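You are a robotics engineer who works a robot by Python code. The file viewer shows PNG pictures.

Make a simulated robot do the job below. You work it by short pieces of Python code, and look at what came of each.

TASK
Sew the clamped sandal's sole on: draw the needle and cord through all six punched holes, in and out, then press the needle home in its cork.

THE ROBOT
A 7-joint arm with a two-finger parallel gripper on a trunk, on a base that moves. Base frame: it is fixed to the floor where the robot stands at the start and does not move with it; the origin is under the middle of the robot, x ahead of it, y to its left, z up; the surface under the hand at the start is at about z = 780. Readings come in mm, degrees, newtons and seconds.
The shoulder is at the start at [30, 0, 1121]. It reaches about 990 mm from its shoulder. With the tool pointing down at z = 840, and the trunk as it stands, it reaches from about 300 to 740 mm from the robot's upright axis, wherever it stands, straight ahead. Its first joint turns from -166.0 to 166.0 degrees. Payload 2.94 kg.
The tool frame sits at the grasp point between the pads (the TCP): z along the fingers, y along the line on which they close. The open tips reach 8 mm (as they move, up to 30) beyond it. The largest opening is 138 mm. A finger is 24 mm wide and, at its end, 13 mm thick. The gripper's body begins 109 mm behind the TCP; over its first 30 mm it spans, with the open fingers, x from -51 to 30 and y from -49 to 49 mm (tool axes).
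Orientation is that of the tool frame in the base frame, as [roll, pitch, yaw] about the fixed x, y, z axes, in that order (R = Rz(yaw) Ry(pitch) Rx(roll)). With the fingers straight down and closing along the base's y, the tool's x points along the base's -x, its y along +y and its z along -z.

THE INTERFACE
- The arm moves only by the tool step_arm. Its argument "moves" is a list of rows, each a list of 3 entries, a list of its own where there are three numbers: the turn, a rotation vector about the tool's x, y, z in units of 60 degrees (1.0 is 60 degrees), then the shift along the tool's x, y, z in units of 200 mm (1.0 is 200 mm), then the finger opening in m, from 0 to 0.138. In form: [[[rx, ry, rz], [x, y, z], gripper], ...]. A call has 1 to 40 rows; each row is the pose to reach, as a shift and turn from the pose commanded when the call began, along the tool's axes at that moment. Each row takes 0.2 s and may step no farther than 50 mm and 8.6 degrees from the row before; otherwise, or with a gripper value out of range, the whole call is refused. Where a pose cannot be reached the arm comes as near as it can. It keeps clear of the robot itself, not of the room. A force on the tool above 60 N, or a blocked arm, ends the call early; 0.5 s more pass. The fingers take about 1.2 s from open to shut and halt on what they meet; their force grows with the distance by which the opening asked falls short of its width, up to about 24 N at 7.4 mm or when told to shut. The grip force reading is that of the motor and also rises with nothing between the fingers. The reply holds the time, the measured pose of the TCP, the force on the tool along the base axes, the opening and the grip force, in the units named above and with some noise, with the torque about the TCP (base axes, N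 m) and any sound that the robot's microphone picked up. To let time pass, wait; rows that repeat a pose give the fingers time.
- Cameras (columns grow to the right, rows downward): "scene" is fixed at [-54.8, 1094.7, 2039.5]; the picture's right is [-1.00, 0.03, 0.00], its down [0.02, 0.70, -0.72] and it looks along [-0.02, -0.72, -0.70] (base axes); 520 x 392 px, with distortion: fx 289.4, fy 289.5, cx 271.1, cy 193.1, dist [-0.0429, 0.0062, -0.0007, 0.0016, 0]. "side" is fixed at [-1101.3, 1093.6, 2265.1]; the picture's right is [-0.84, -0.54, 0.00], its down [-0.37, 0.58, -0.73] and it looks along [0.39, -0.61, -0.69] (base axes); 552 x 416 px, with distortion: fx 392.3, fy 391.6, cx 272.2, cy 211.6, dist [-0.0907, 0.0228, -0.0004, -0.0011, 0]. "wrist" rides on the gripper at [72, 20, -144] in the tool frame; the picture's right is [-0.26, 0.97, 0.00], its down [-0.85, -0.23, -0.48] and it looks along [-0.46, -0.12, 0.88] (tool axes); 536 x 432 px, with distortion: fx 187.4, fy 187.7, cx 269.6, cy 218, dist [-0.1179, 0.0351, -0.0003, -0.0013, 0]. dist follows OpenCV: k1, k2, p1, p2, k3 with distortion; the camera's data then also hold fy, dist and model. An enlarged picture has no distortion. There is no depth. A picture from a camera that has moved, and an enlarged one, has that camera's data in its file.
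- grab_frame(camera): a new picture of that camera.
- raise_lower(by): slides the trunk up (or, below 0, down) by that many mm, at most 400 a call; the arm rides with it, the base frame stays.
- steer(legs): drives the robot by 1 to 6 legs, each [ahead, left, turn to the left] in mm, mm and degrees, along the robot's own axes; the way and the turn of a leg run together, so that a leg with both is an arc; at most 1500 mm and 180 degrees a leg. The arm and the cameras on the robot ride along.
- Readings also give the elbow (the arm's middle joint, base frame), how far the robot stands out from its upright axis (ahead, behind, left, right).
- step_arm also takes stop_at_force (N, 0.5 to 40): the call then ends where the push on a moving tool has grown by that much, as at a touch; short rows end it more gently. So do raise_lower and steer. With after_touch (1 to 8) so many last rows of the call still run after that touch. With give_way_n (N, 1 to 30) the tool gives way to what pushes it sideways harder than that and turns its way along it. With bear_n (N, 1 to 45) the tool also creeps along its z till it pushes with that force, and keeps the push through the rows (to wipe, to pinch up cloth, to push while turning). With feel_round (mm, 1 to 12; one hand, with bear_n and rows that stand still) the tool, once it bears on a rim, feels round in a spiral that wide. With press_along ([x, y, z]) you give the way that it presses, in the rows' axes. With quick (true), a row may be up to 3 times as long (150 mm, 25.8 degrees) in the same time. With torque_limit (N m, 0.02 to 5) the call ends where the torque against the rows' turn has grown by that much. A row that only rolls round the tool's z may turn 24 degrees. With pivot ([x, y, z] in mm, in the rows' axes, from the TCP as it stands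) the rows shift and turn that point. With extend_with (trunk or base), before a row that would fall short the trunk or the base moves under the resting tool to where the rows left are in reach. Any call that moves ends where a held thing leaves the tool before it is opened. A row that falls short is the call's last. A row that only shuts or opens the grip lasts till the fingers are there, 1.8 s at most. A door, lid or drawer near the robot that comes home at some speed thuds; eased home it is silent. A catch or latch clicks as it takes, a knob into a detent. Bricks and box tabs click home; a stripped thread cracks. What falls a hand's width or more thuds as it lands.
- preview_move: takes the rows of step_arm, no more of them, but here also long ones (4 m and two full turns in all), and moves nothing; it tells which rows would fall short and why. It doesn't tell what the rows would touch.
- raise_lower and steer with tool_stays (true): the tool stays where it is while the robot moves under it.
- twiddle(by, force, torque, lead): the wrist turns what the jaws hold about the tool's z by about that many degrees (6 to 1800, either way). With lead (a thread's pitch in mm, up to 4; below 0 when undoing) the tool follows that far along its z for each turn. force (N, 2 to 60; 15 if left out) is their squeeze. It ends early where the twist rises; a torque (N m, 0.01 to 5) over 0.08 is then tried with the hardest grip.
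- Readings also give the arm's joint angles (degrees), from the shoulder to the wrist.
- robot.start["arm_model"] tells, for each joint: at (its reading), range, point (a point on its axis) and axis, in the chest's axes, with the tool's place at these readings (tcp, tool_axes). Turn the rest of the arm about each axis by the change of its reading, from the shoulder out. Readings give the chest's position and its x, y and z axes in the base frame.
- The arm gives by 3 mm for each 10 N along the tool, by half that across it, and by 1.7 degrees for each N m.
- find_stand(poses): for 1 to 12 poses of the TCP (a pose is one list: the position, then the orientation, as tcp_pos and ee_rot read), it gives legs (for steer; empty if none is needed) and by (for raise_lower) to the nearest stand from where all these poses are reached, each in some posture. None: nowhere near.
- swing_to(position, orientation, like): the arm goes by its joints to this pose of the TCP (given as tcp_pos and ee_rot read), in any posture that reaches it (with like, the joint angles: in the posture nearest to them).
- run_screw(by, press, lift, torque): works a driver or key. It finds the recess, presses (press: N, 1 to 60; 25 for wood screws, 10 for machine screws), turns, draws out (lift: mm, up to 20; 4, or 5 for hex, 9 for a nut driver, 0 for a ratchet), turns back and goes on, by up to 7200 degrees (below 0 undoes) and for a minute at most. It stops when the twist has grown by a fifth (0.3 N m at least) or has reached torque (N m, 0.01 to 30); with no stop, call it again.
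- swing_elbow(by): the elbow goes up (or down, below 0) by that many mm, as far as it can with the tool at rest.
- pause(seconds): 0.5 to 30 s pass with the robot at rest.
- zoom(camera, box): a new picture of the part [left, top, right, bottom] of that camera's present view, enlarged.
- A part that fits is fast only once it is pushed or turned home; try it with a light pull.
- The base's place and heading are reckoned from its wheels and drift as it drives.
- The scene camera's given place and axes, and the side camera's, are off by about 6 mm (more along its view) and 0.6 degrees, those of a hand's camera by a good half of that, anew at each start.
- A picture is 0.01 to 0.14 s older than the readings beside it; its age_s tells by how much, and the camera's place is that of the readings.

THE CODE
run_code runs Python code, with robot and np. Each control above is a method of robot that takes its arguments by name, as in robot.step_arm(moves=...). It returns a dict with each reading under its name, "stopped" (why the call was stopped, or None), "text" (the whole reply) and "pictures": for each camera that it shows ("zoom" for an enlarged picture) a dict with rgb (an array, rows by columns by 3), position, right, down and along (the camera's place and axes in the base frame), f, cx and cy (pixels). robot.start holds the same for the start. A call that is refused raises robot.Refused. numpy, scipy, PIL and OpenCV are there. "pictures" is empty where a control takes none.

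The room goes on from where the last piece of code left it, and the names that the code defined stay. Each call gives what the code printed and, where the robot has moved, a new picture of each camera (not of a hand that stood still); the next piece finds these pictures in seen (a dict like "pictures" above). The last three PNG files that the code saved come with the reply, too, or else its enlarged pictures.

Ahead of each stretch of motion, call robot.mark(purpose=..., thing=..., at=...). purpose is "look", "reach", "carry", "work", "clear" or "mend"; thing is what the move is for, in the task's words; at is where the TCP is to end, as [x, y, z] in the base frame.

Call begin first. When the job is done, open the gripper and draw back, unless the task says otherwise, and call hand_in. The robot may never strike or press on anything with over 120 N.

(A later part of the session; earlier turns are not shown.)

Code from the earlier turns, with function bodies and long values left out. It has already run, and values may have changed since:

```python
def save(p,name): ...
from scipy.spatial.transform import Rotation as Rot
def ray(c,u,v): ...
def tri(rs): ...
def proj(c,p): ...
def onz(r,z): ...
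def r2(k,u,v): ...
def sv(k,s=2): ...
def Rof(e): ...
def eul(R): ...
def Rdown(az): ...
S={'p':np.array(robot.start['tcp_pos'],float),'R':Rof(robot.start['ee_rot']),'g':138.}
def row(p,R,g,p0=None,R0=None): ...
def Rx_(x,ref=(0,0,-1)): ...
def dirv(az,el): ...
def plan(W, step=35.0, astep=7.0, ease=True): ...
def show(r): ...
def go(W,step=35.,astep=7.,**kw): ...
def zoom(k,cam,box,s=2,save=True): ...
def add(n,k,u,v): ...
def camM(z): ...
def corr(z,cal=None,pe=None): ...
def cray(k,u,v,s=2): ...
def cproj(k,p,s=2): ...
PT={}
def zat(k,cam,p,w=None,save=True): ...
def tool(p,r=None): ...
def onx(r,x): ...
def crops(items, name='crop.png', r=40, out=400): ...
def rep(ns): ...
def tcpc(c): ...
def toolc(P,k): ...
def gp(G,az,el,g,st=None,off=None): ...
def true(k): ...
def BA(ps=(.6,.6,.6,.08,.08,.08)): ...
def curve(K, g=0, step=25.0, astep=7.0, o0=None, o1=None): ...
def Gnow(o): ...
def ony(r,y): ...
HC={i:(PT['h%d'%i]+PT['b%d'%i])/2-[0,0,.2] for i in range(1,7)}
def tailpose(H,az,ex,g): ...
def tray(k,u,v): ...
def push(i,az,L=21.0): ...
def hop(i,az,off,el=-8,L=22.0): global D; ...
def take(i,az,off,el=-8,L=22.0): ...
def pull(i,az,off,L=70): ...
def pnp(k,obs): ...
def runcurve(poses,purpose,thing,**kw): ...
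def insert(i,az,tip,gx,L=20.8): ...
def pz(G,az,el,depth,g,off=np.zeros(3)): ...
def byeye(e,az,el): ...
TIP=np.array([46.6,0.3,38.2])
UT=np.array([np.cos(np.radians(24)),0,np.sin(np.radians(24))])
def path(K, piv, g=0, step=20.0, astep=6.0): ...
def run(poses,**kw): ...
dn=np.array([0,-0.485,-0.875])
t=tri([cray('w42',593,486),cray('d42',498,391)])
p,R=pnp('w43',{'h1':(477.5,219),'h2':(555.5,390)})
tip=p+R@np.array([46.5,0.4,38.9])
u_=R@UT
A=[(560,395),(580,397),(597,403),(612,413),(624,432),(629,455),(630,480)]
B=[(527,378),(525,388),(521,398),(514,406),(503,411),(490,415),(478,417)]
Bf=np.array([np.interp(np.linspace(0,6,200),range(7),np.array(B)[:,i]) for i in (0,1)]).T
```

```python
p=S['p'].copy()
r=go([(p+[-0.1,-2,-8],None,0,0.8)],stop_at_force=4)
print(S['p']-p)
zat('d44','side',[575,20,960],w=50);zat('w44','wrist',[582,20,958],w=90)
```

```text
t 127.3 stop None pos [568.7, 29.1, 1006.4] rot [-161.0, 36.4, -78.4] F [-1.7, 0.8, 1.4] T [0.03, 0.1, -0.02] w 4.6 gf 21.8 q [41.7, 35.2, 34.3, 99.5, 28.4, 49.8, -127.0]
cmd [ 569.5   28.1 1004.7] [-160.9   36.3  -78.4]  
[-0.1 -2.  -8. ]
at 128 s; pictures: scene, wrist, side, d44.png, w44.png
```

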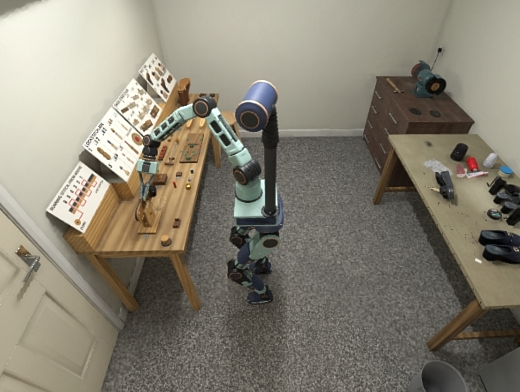

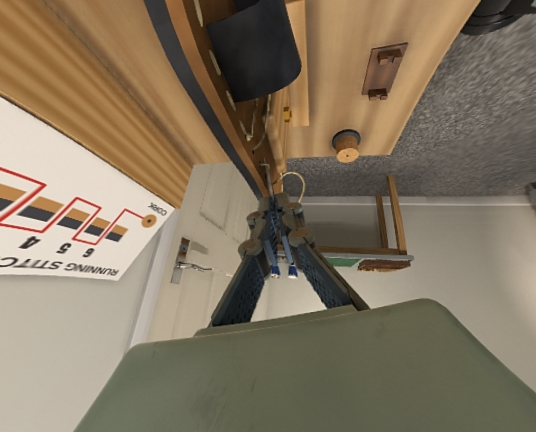

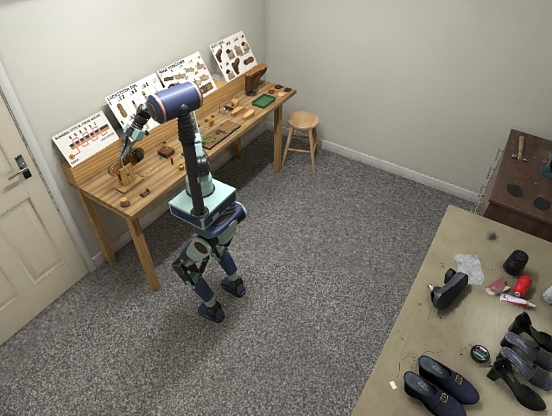

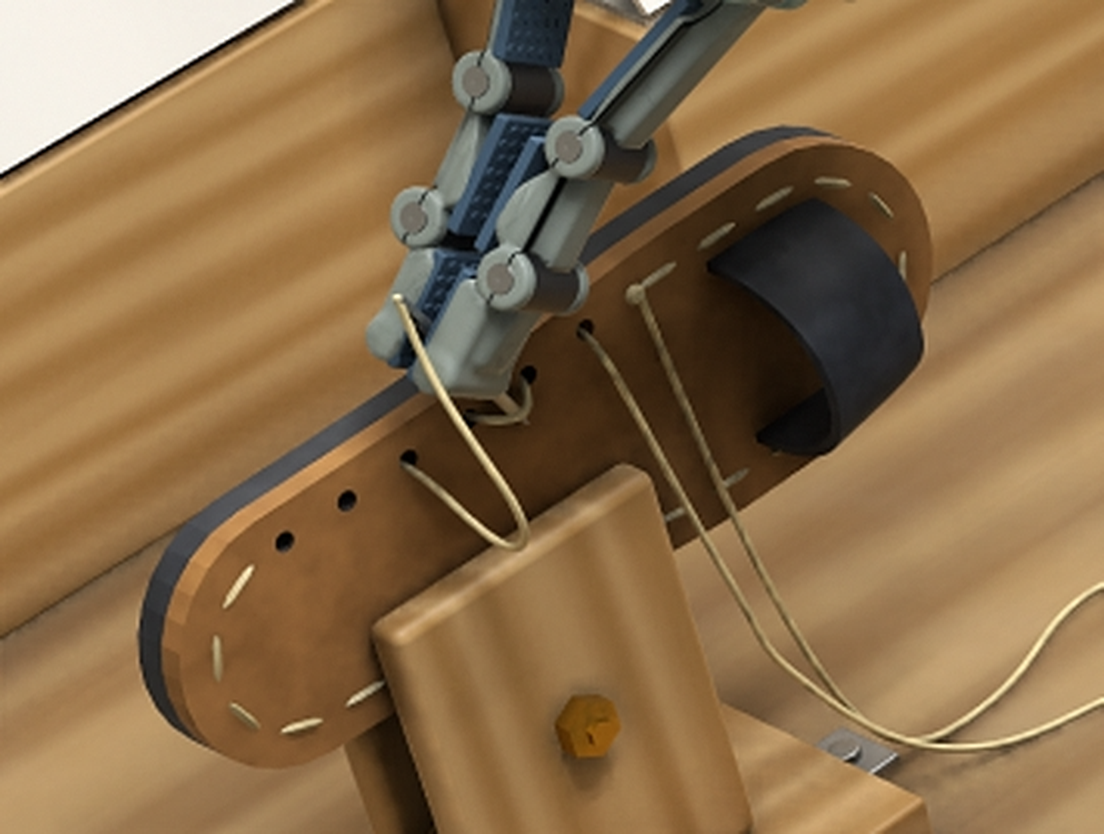

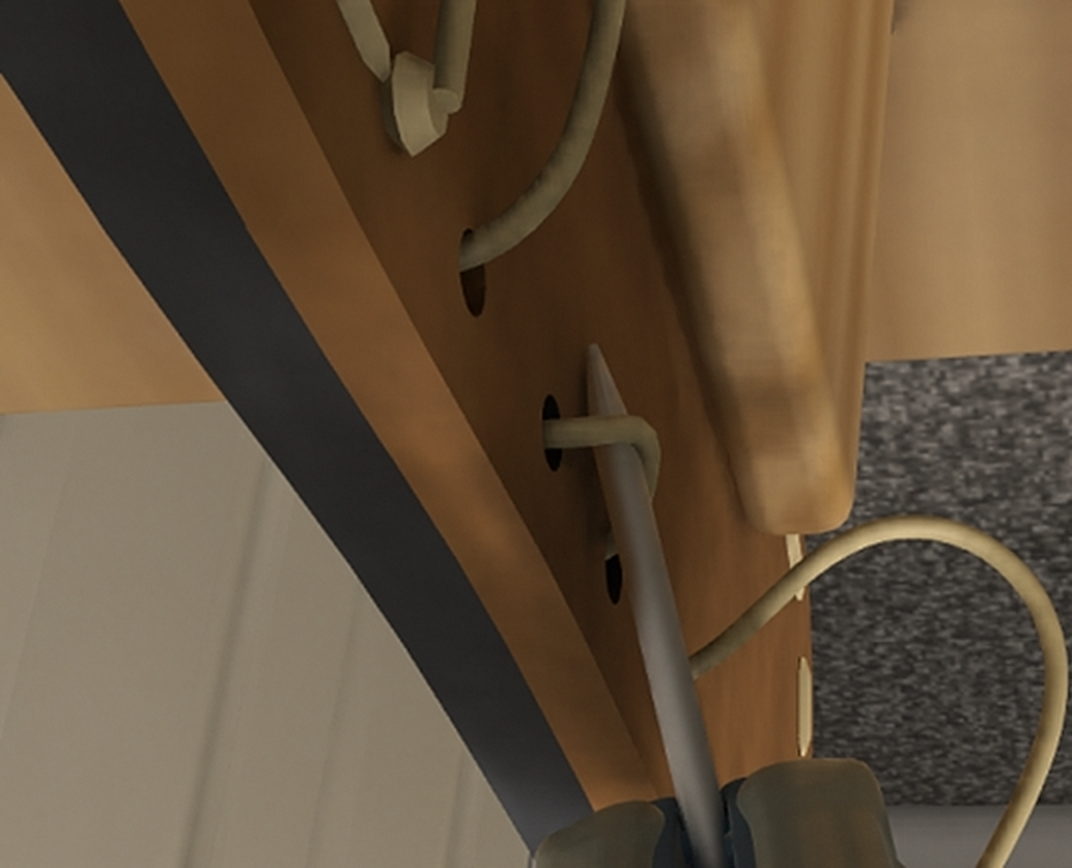

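```python
TIP=np.array([46.5,0.4,38.8]);EYE=TIP-82*UT;Q=TIP-15*UT
Ry=lambda a:Rot.from_euler('y',a,degrees=True).as_matrix()@Rx_(dirv(270,-38))
print(S['p']+S['R']@Q)
poses=path([([574,22,960.5],Ry(-2)),([562,21.5,960],Ry(8)),([535,21,960],Ry(10))],Q,step=2.5,astep=2)
FC=np.array([[x,y,27.5] for x in(-12,12) for y in np.linspace(-15,15,7)])
for q in poses[:16:2]:
    c=q[0]+FC@q[1].T;m=c[:,0]>583;print(q[0]+q[1]@TIP,c[m,2].min().round(1) if m.any() else None)
r=runcurve(poses,'mend','slack cord at the stitch between holes 2 and 3',stop_at_force=5)
zat('d45','side',[565,20,930],w=70);zat('w45','wrist',[560,20,958],w=180);zat('s45','scene',[560,20,930],w=70)
```

```text
[581.2  22.2 960.3]
[584.4  15.2 947.5] 979.2
[582.6  15.1 947.4] 979.0
[579.6  15.1 947.4] 978.6
[576.   15.  947.3] 978.0
[571.7  14.9 947.2] 977.2
[565.9  14.6 947. ] 975.9
[560.   14.5 946.9] None
[555.1  14.3 946.9] None
25 every row is in reach
t 133.6 stop None pos [543.6, 26.7, 1005.3] rot [167.6, 36.9, -97.8] F [-0.9, -1.0, 0.3] T [0.02, -0.02, -0.01] w 4.6 gf 21.5 q [31.3, 41.7, 26.1, 83.7, 19.5, 73.8, -103.5]
cmd [ 543.4   26.7 1005.2] [167.4  37.3 -97.7]
at 134 s; pictures: scene, wrist, side, d45.png, w45.png, s45.png
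```

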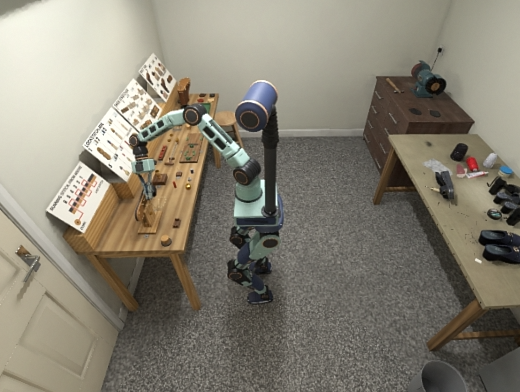

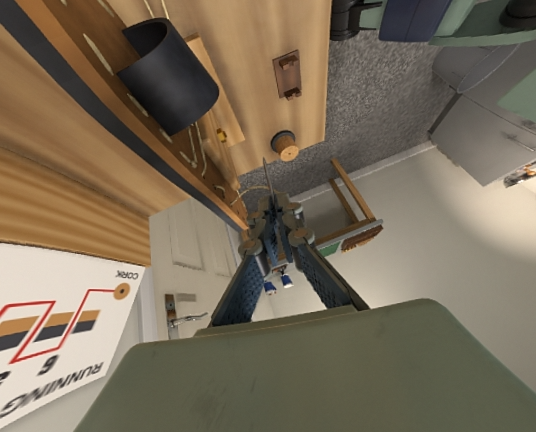

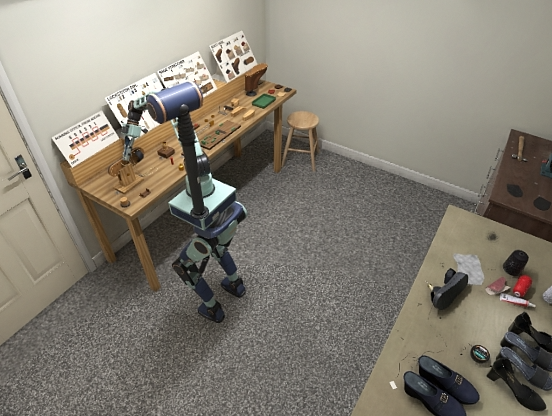

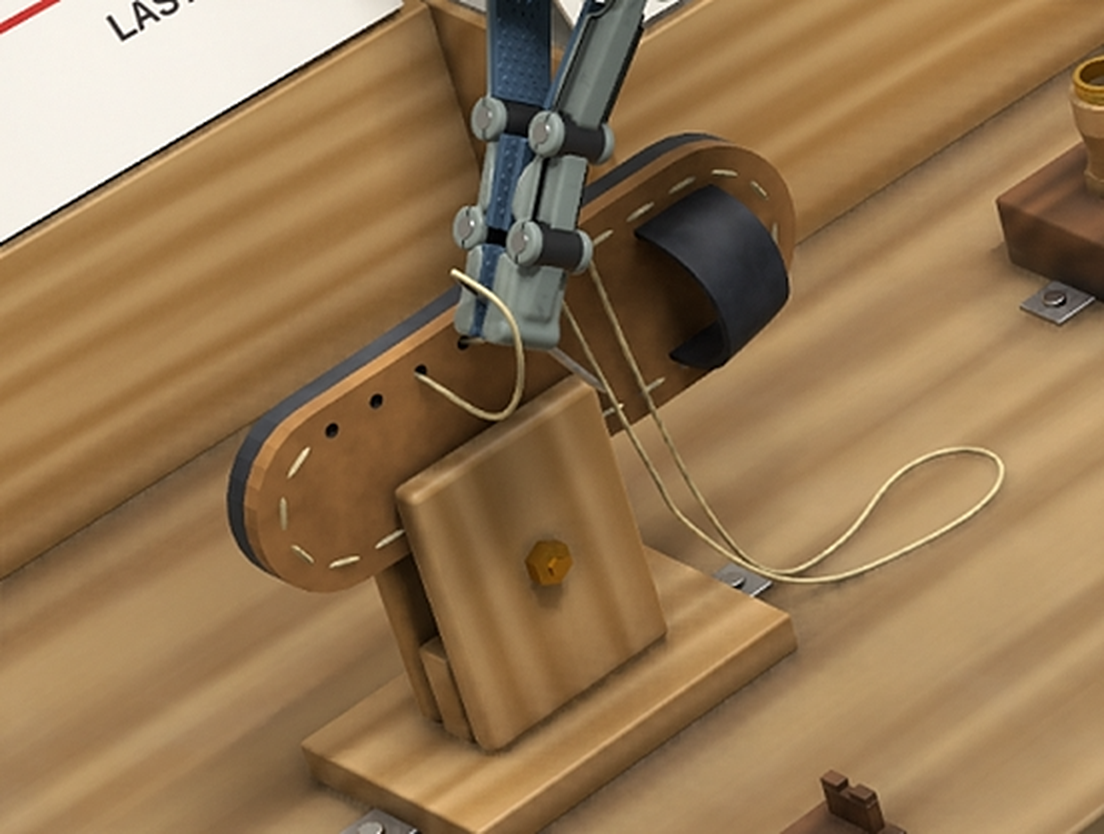

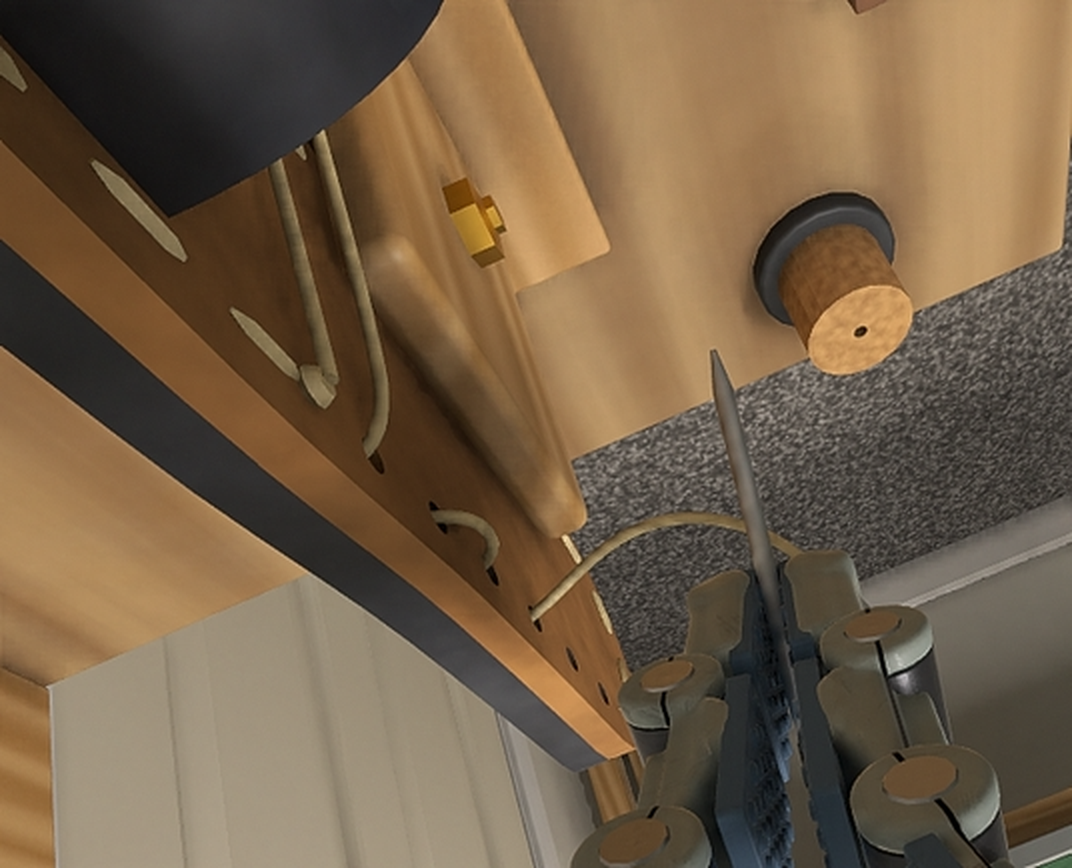

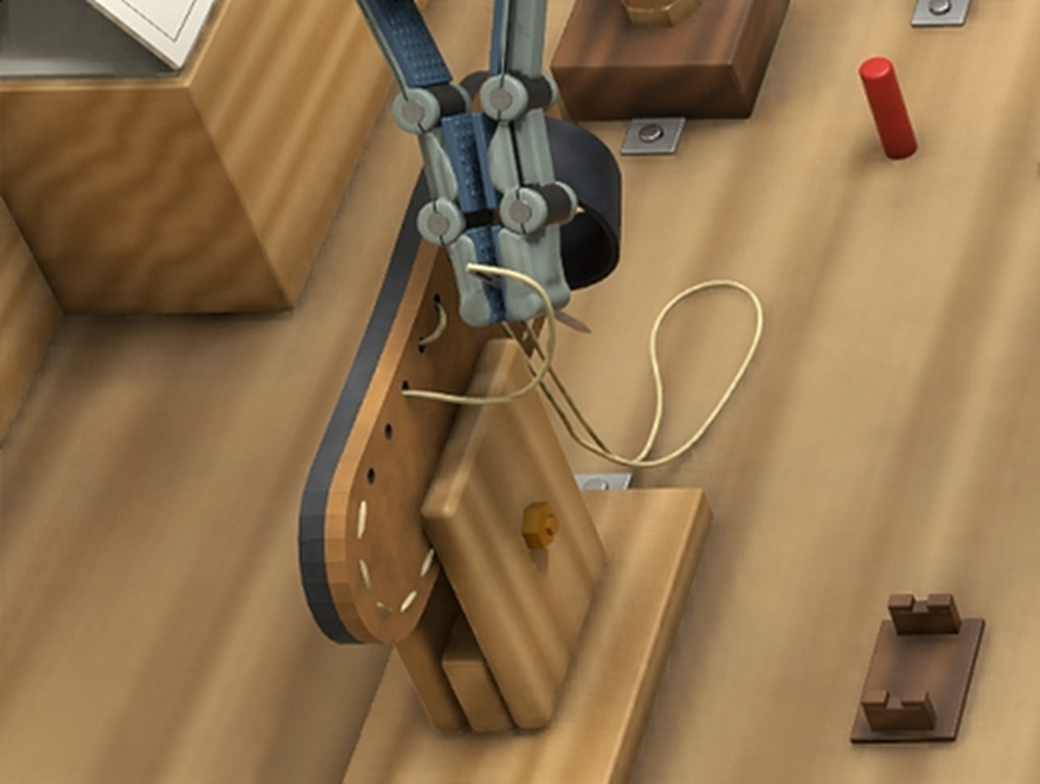

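```python
p,R=pnp('w45',{'h2':(438,517),'h5':(573,659),'h6':(603.5,693),'cork':(861,331)})
c=[580,20,958]
zat('s46','scene',c,w=40,save=False);zat('w46','wrist',c,w=70,save=False)
M=[PT['h2'],PT['h3'],[580,20,960],[580,20,957],[580,20,954],[577,20,957]]
crops([('s46',*cproj('s46',c),[cproj('s46',m) for m in M])],r=70,out=560,name='c1.png')
crops([('w46',*cproj('w46',c),[cproj('w46',m) for m in M])],r=140,out=700,name='c2.png')
print([cproj('s46',m) for m in M],[cproj('w46',m) for m in M])
print(onz(tray('w45',714,349),38.8))
```

```text
res [ 0.2  0.1 -0.4 -0.3  0.5  0.2 -0.2 -0.6] true-cmd [-0.4  0.6  0.3] [167.5  37.  -97.9]
[array([498.9, 323.3]), array([472.4, 399.6]), array([511. , 359.6]), array([515.4, 369.6]), array([519.8, 379.6]), array([529.9, 369.3])] [array([510.8, 485.9]), array([651.3, 628.5]), array([653.2, 527.1]), array([643.4, 491.8]), array([633.6, 457. ]), array([684.7, 474. ])]
[46.4  0.3 38.8]
at 134 s; pictures: c1.png, c2.png
```

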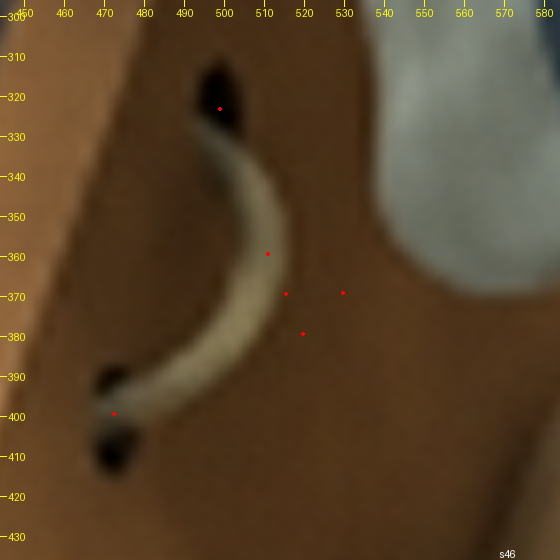

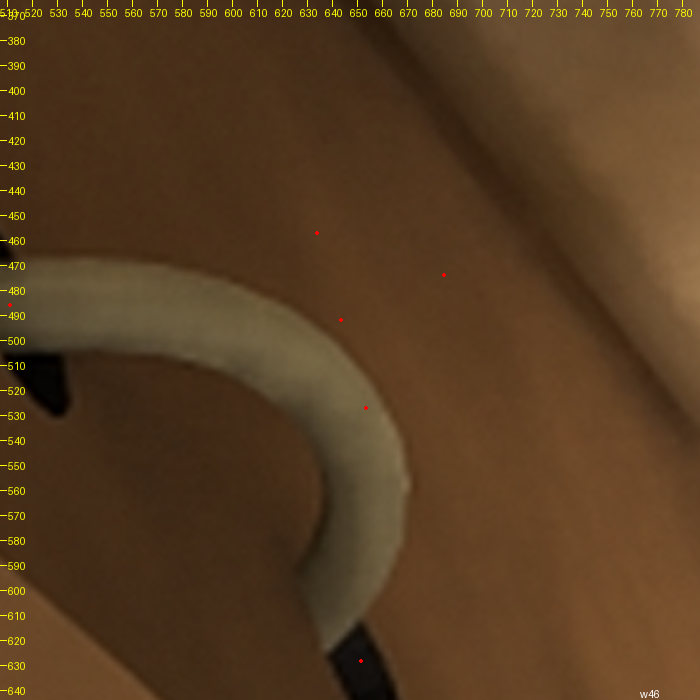

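```python
offh=np.array([-0.4,0.3,0.])
Rh=Ry(-8);uh=Rh@UT
t0=np.r_[582.6,(np.array([0,20.3,960])-6*uh)[1:]]
poses=path([(t0-offh+[-14,0,0],Rh),(t0-offh,Rh)],TIP,step=8,astep=4)
r=runcurve(poses,'mend','stitch between holes 2 and 3')
zat('d47','side',[575,20,960],w=50);zat('w47','wrist',[582,20,960],w=90)
```

```text
9 every row is in reach
t 135.7 stop None pos [574.8, 35.0, 1024.5] rot [-169.9, 37.6, -83.9] F [-0.5, -0.4, -0.9] T [0.03, -0.03, 0.02] w 4.6 gf 21.0 q [36.5, 36.3, 31.1, 91.7, 24.7, 58.9, -116.5]
cmd [ 575.2   35.6 1023.9] [-169.9   37.6  -83.8]
at 136 s; pictures: scene, wrist, side, d47.png, w47.png
```

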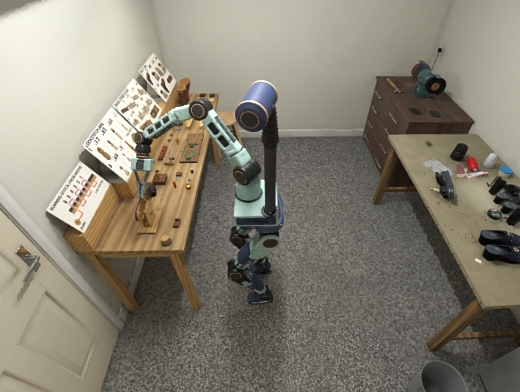

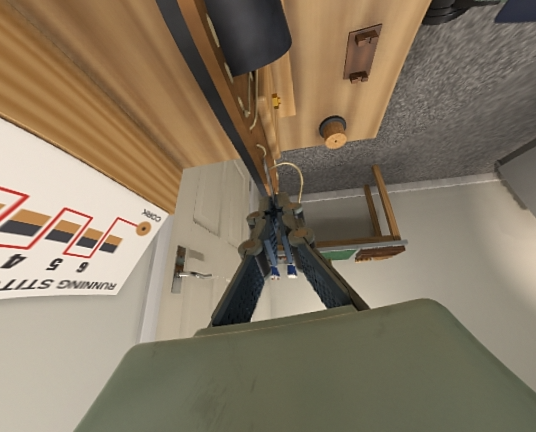

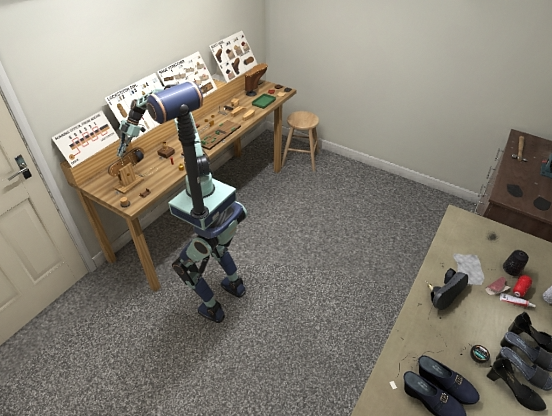

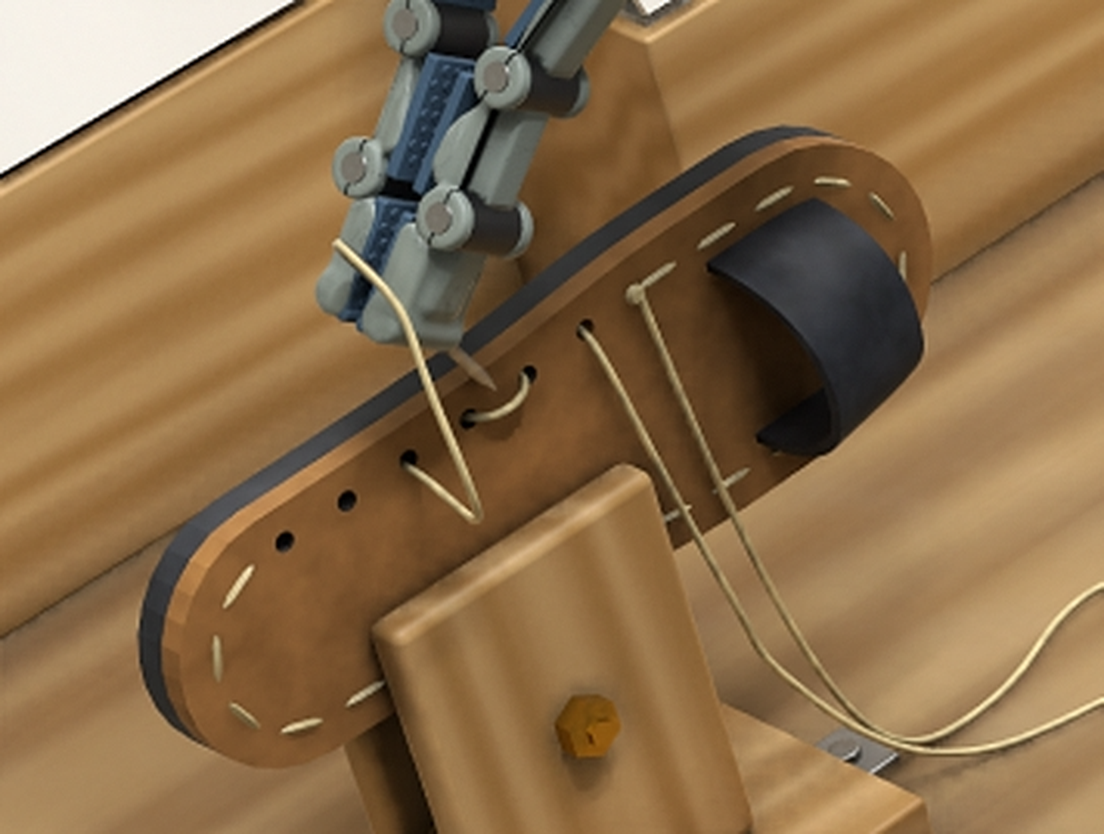

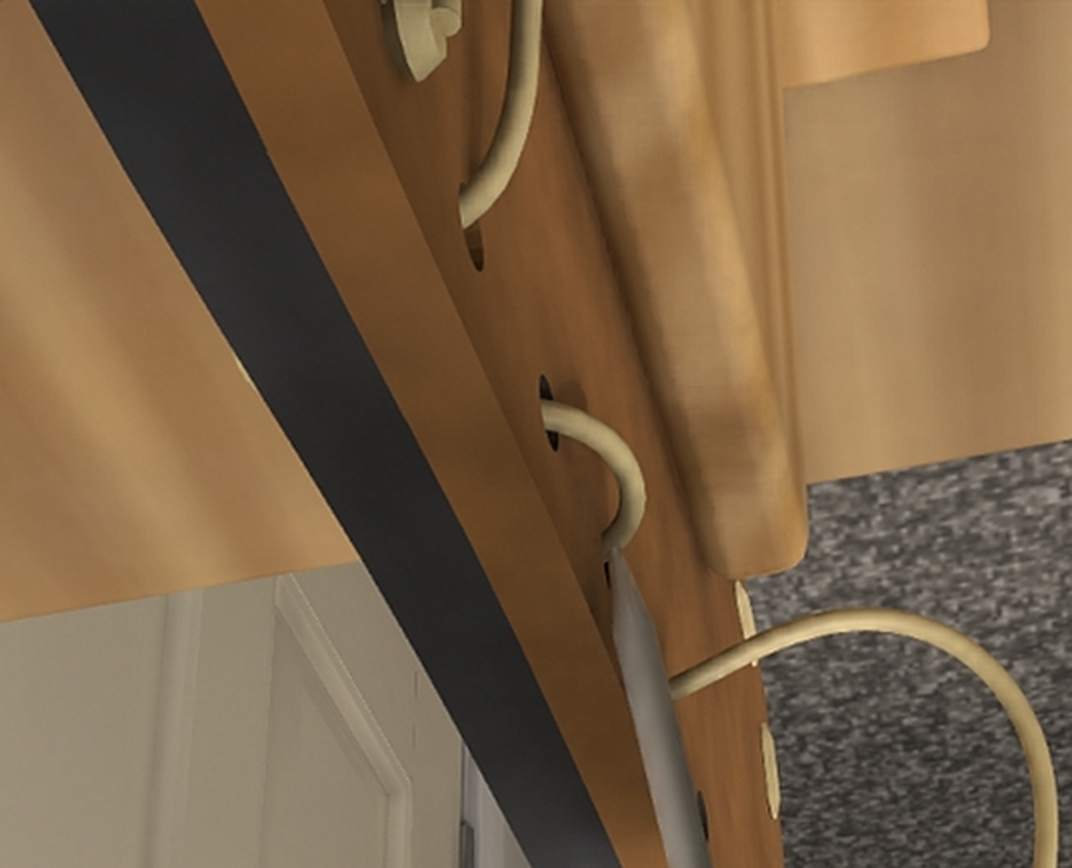

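```python
p,R=pnp('w47',{'h1':(471,227),'h2':(549,412)})
t=tri([cray('w47',615,549),cray('d47',496,391)]);print(t,p+R@TIP)
tip=(t[0]+p+R@TIP)/2
p=S['p'].copy();dx=583.7-tip[0]
r=go([(p+[dx,0,0]+2*dn,None,0,1.2),(p+[dx,0,0]+12*dn,None,0,1.2),(p+[dx-0.8,0,0]+24*dn,None,0,1.0)],stop_at_force=4)
print(S['p']-p)
zat('d48','side',[575,20,960],w=50);zat('w48','wrist',[582,20,958],w=90)
```

```text
res [ 0.2  0.5 -0.2 -0.6] true-cmd [-0.3 -0.4 -1. ] [-169.9   37.6  -84. ]
(array([582.6,  22.6, 964.3]), [0.28009212900815206, 0.2800921290080073]) [582.7  22.5 964.2]
t 141.1 stop None pos [576.0, 23.1, 1002.5] rot [-169.9, 37.6, -83.9] F [-0.4, 0.1, -1.1] T [0.0, -0.02, -0.02] w 4.6 gf 21.3 q [37.2, 38.5, 30.7, 91.8, 24.2, 57.7, -118.4]
cmd [ 575.4   23.9 1002.9] [-169.9   37.6  -83.8]  
[  0.2 -11.6 -21. ]
at 142 s; pictures: scene, wrist, side, d48.png, w48.png
```

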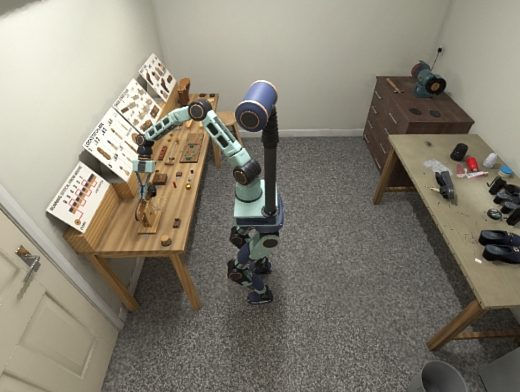

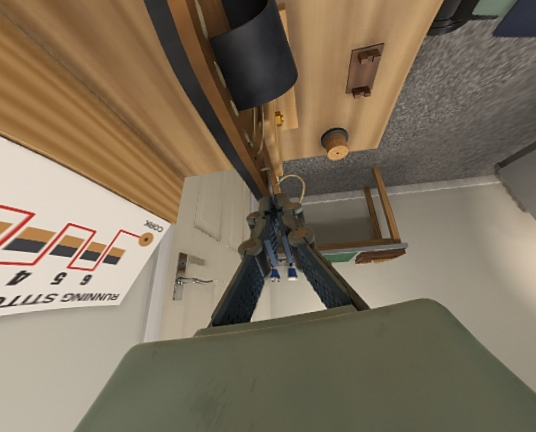

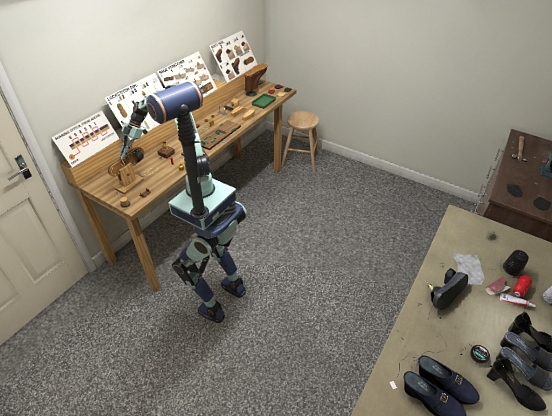

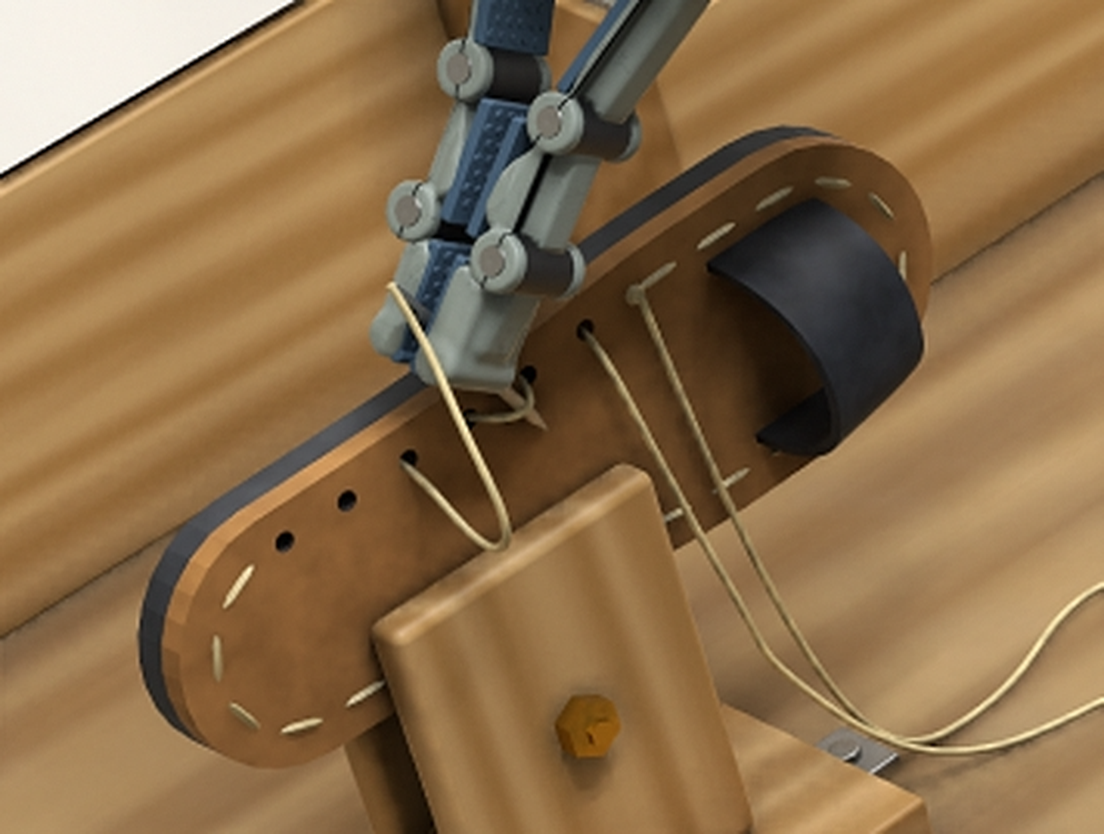

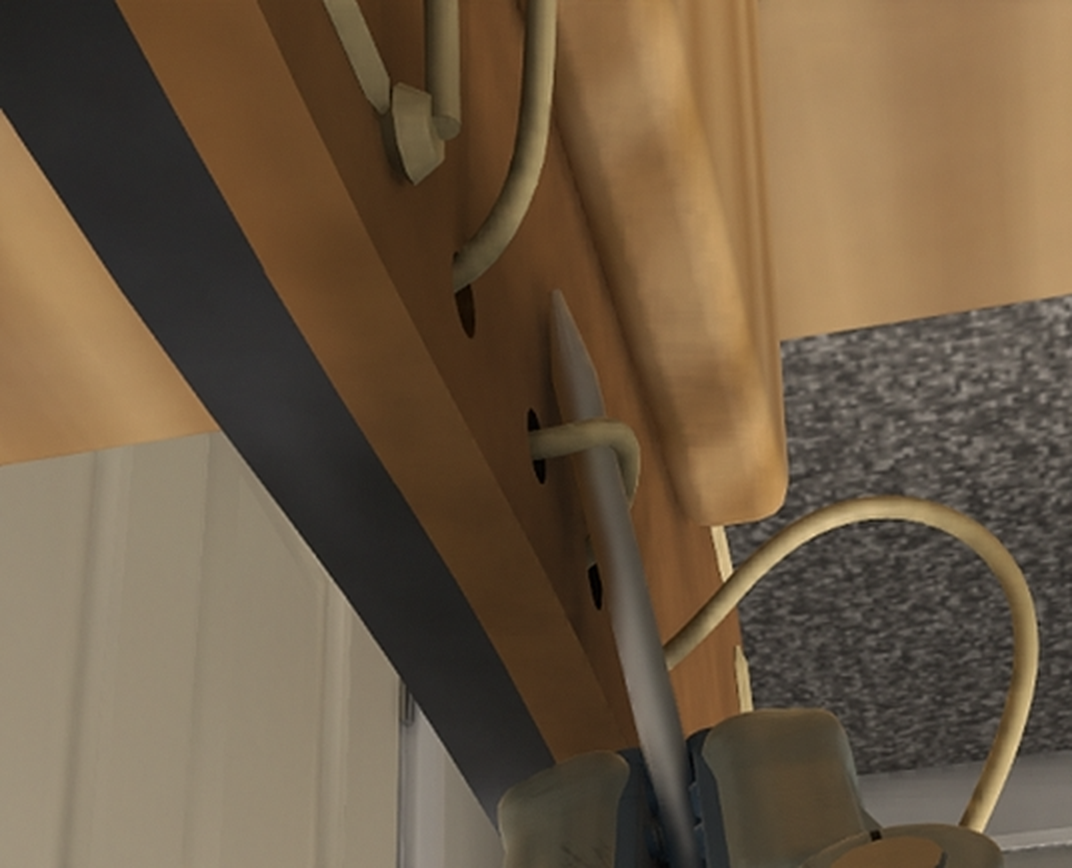

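```python
Q=TIP-19*UT
q0=S['p']+S['R']@Q;print(q0)
robot.mark(purpose='mend',thing='slack cord at the stitch between holes 2 and 3',at=(S['p']+[-45,0,0]).tolist())
def lin(q1,R1,piv,step,astep=1.0,g=0):
    q=S['p']+S['R']@piv;rv=Rot.from_matrix(S['R'].T@R1).as_rotvec()
    n=max(1,int(np.ceil(max(np.linalg.norm(q1-q)/step,np.degrees(np.linalg.norm(rv))/astep))))
    o=[]
    for i in range(1,n+1):
        R=S['R']@Rot.from_rotvec(rv*i/n).as_matrix();o.append((q+(q1-q)*i/n-R@piv,R,g))
    return o
ks=[]
for j,(dx,a) in enumerate([(3,-3),(6,2)]):
    r=run(lin(q0+[-dx,0,0],Ry(a),Q,0.5),stop_at_force=5)
    k='w49_%d'%j;zat(k,'wrist',[578,20,958],w=90);ks.append(k)
    if r['stopped']: break
zat('d49','side',[575,20,960],w=50)
```

```text
[580.9  20.1 960.9]
t 143.1 stop None pos [574.6, 23.6, 1003.9] rot [-176.1, 37.9, -87.7] F [0.9, -0.6, 0.2] T [-0.01, 0.0, 0.02] w 4.6 gf 21.6 q [34.6, 40.3, 28.9, 87.2, 22.1, 63.0, -113.2]
cmd [ 576.1   23.9 1003.2] [-176.2   37.9  -87.7]  
t 145.2 stop None pos [575.1, 23.8, 1003.5] rot [177.4, 38.1, -91.7] F [-0.9, 0.4, -1.0] T [0.03, 0.0, 0.01] w 4.6 gf 21.3 q [32.2, 42.8, 27.3, 82.2, 20.4, 68.6, -108.4]
cmd [ 576.8   23.9 1003.2] [177.5  38.  -91.6]
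at 145 s; pictures: scene, wrist, side, w49_0.png, w49_1.png, d49.png
```

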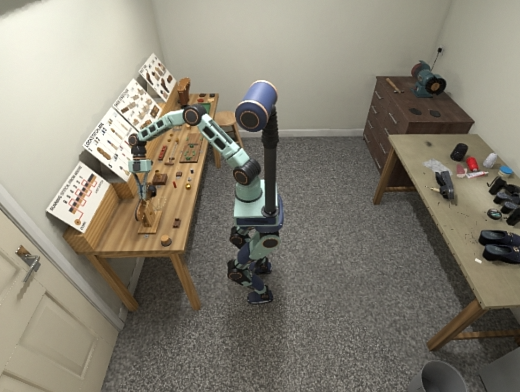

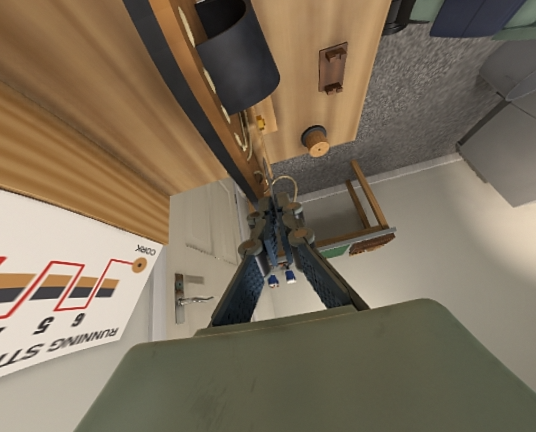

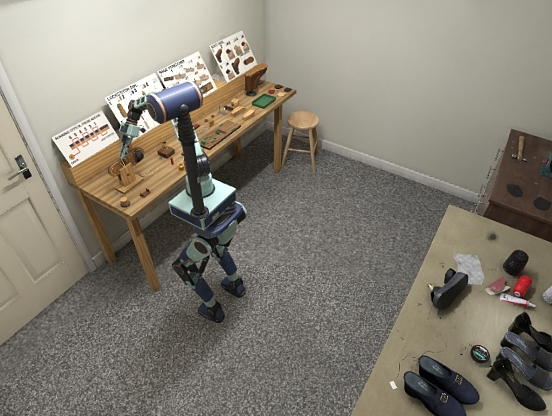

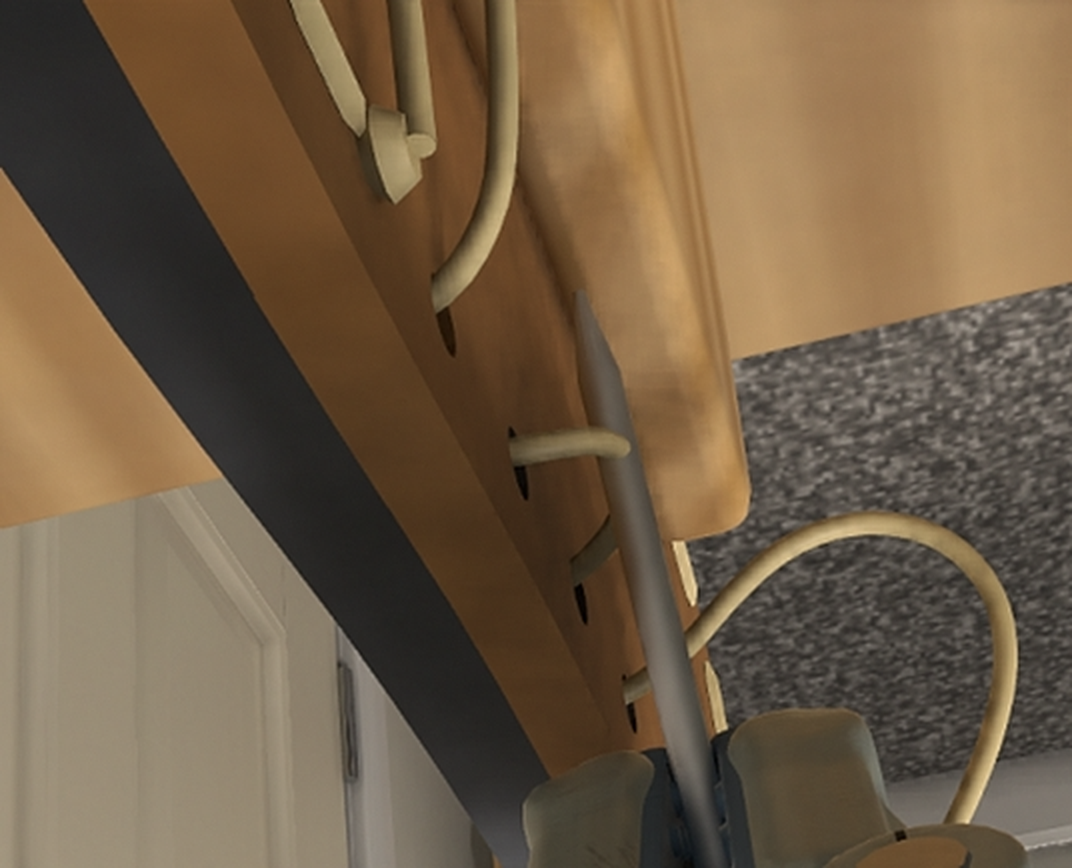

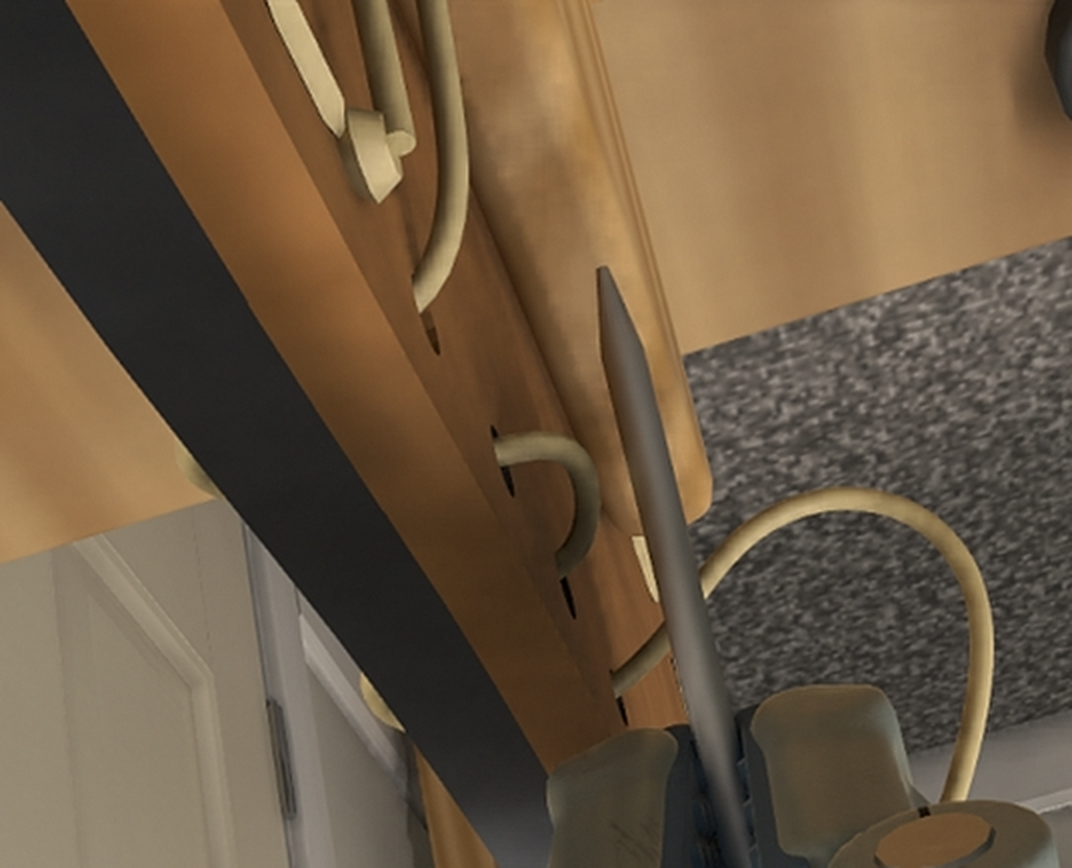

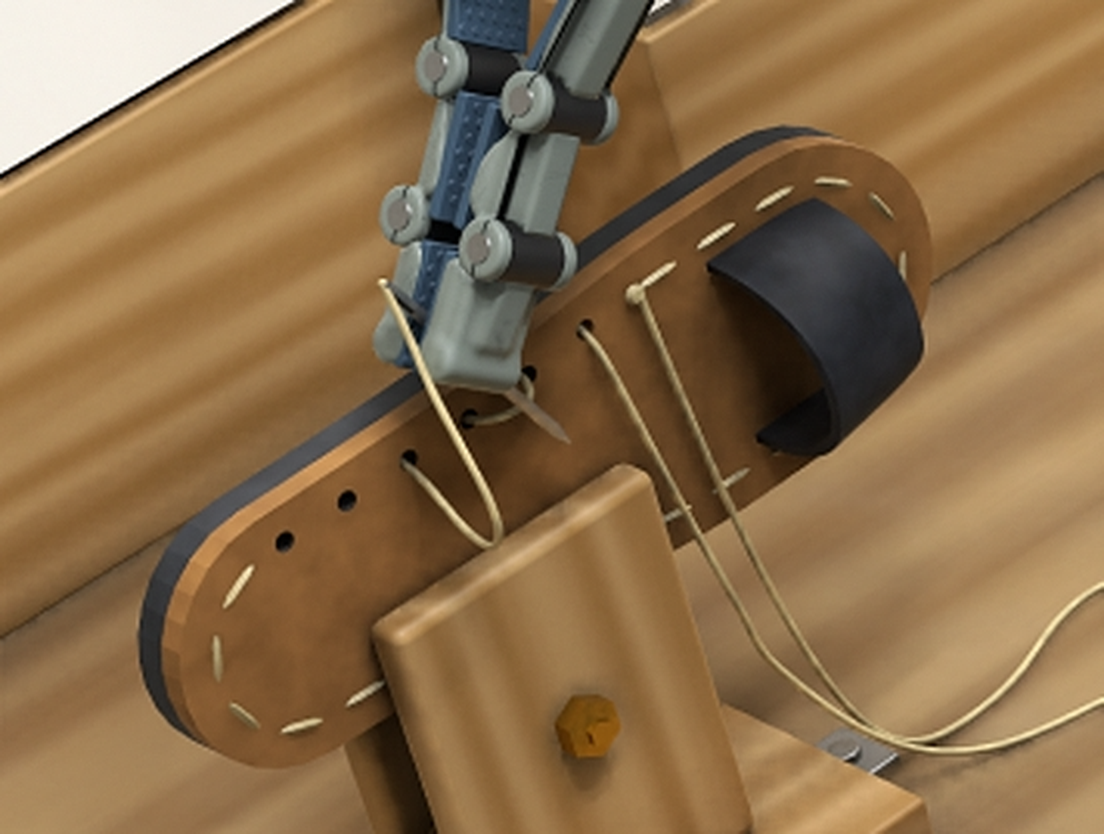

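```python
H=HC[5];R5=Rx_(dirv(360,24))
tip=S['p']+S['R']@TIP
poses=path([(tip+[-22,6,8],Ry(0)),([560,55,960],Rx_(dirv(325,0))),(H+[-16,0,0],R5)],TIP,step=15,astep=6.5)
for q in poses[::2]: print(q[0]+q[1]@TIP,np.linalg.norm(q[0]+q[1]@EYE-PT['h4']).round(),(q[0]+FC@q[1].T)[:,0].max().round(),(q[0]+FC@q[1].T)[:,2].min().round())
r=runcurve(poses,'mend','needle, to park it in hole 5')
zat('s50','scene',[560,50,930],w=70);zat('w50','wrist',[575,70,960],w=260);zat('d50','side',[560,50,930],w=70,save=False)
t=S['p']+S['R']@TIP;e=S['p']+S['R']@EYE
crops([('s50',*cproj('s50',t)),('s50',*cproj('s50',e)),('d50',*cproj('d50',e)),('w50',*cproj('w50',t))]+[('w50',*cproj('w50',PT[n])) for n in ['cork','h5','h6']])
```

```text
[568.6  12.4 946.1] 62.0 585.0 976.0
[552.3  18.5 952.7] 75.0 567.0 982.0
[552.8  25.9 955.3] 81.0 561.0 981.0
[553.9  33.4 957.4] 88.0 556.0 980.0
[555.5  40.8 958.8] 94.0 550.0 977.0
[557.5  47.8 959.7] 100.0 546.0 975.0
[559.7  54.2 960. ] 104.0 541.0 972.0
[562.9  60.  959.9] 105.0 538.0 965.0
[567.8  65.2 959.5] 102.0 537.0 957.0
[573.8  70.1 958.6] 96.0 539.0 949.0
[577.2  72.4 957.9] 92.0 541.0 944.0
21 every row is in reach
t 149.9 stop None pos [518.8, 72.5, 974.7] rot [179.8, -24.2, 0.0] F [0.3, -0.3, 0.1] T [0.0, 0.0, 0.01] w 4.6 gf 21.3 q [14.7, 16.5, 28.8, 123.4, -36.0, 21.7, -137.3]
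cmd [518.9  72.8 974.5] [180. -24.   0.]
at 150 s; pictures: scene, wrist, side, s50.png, w50.png, crop.png
```

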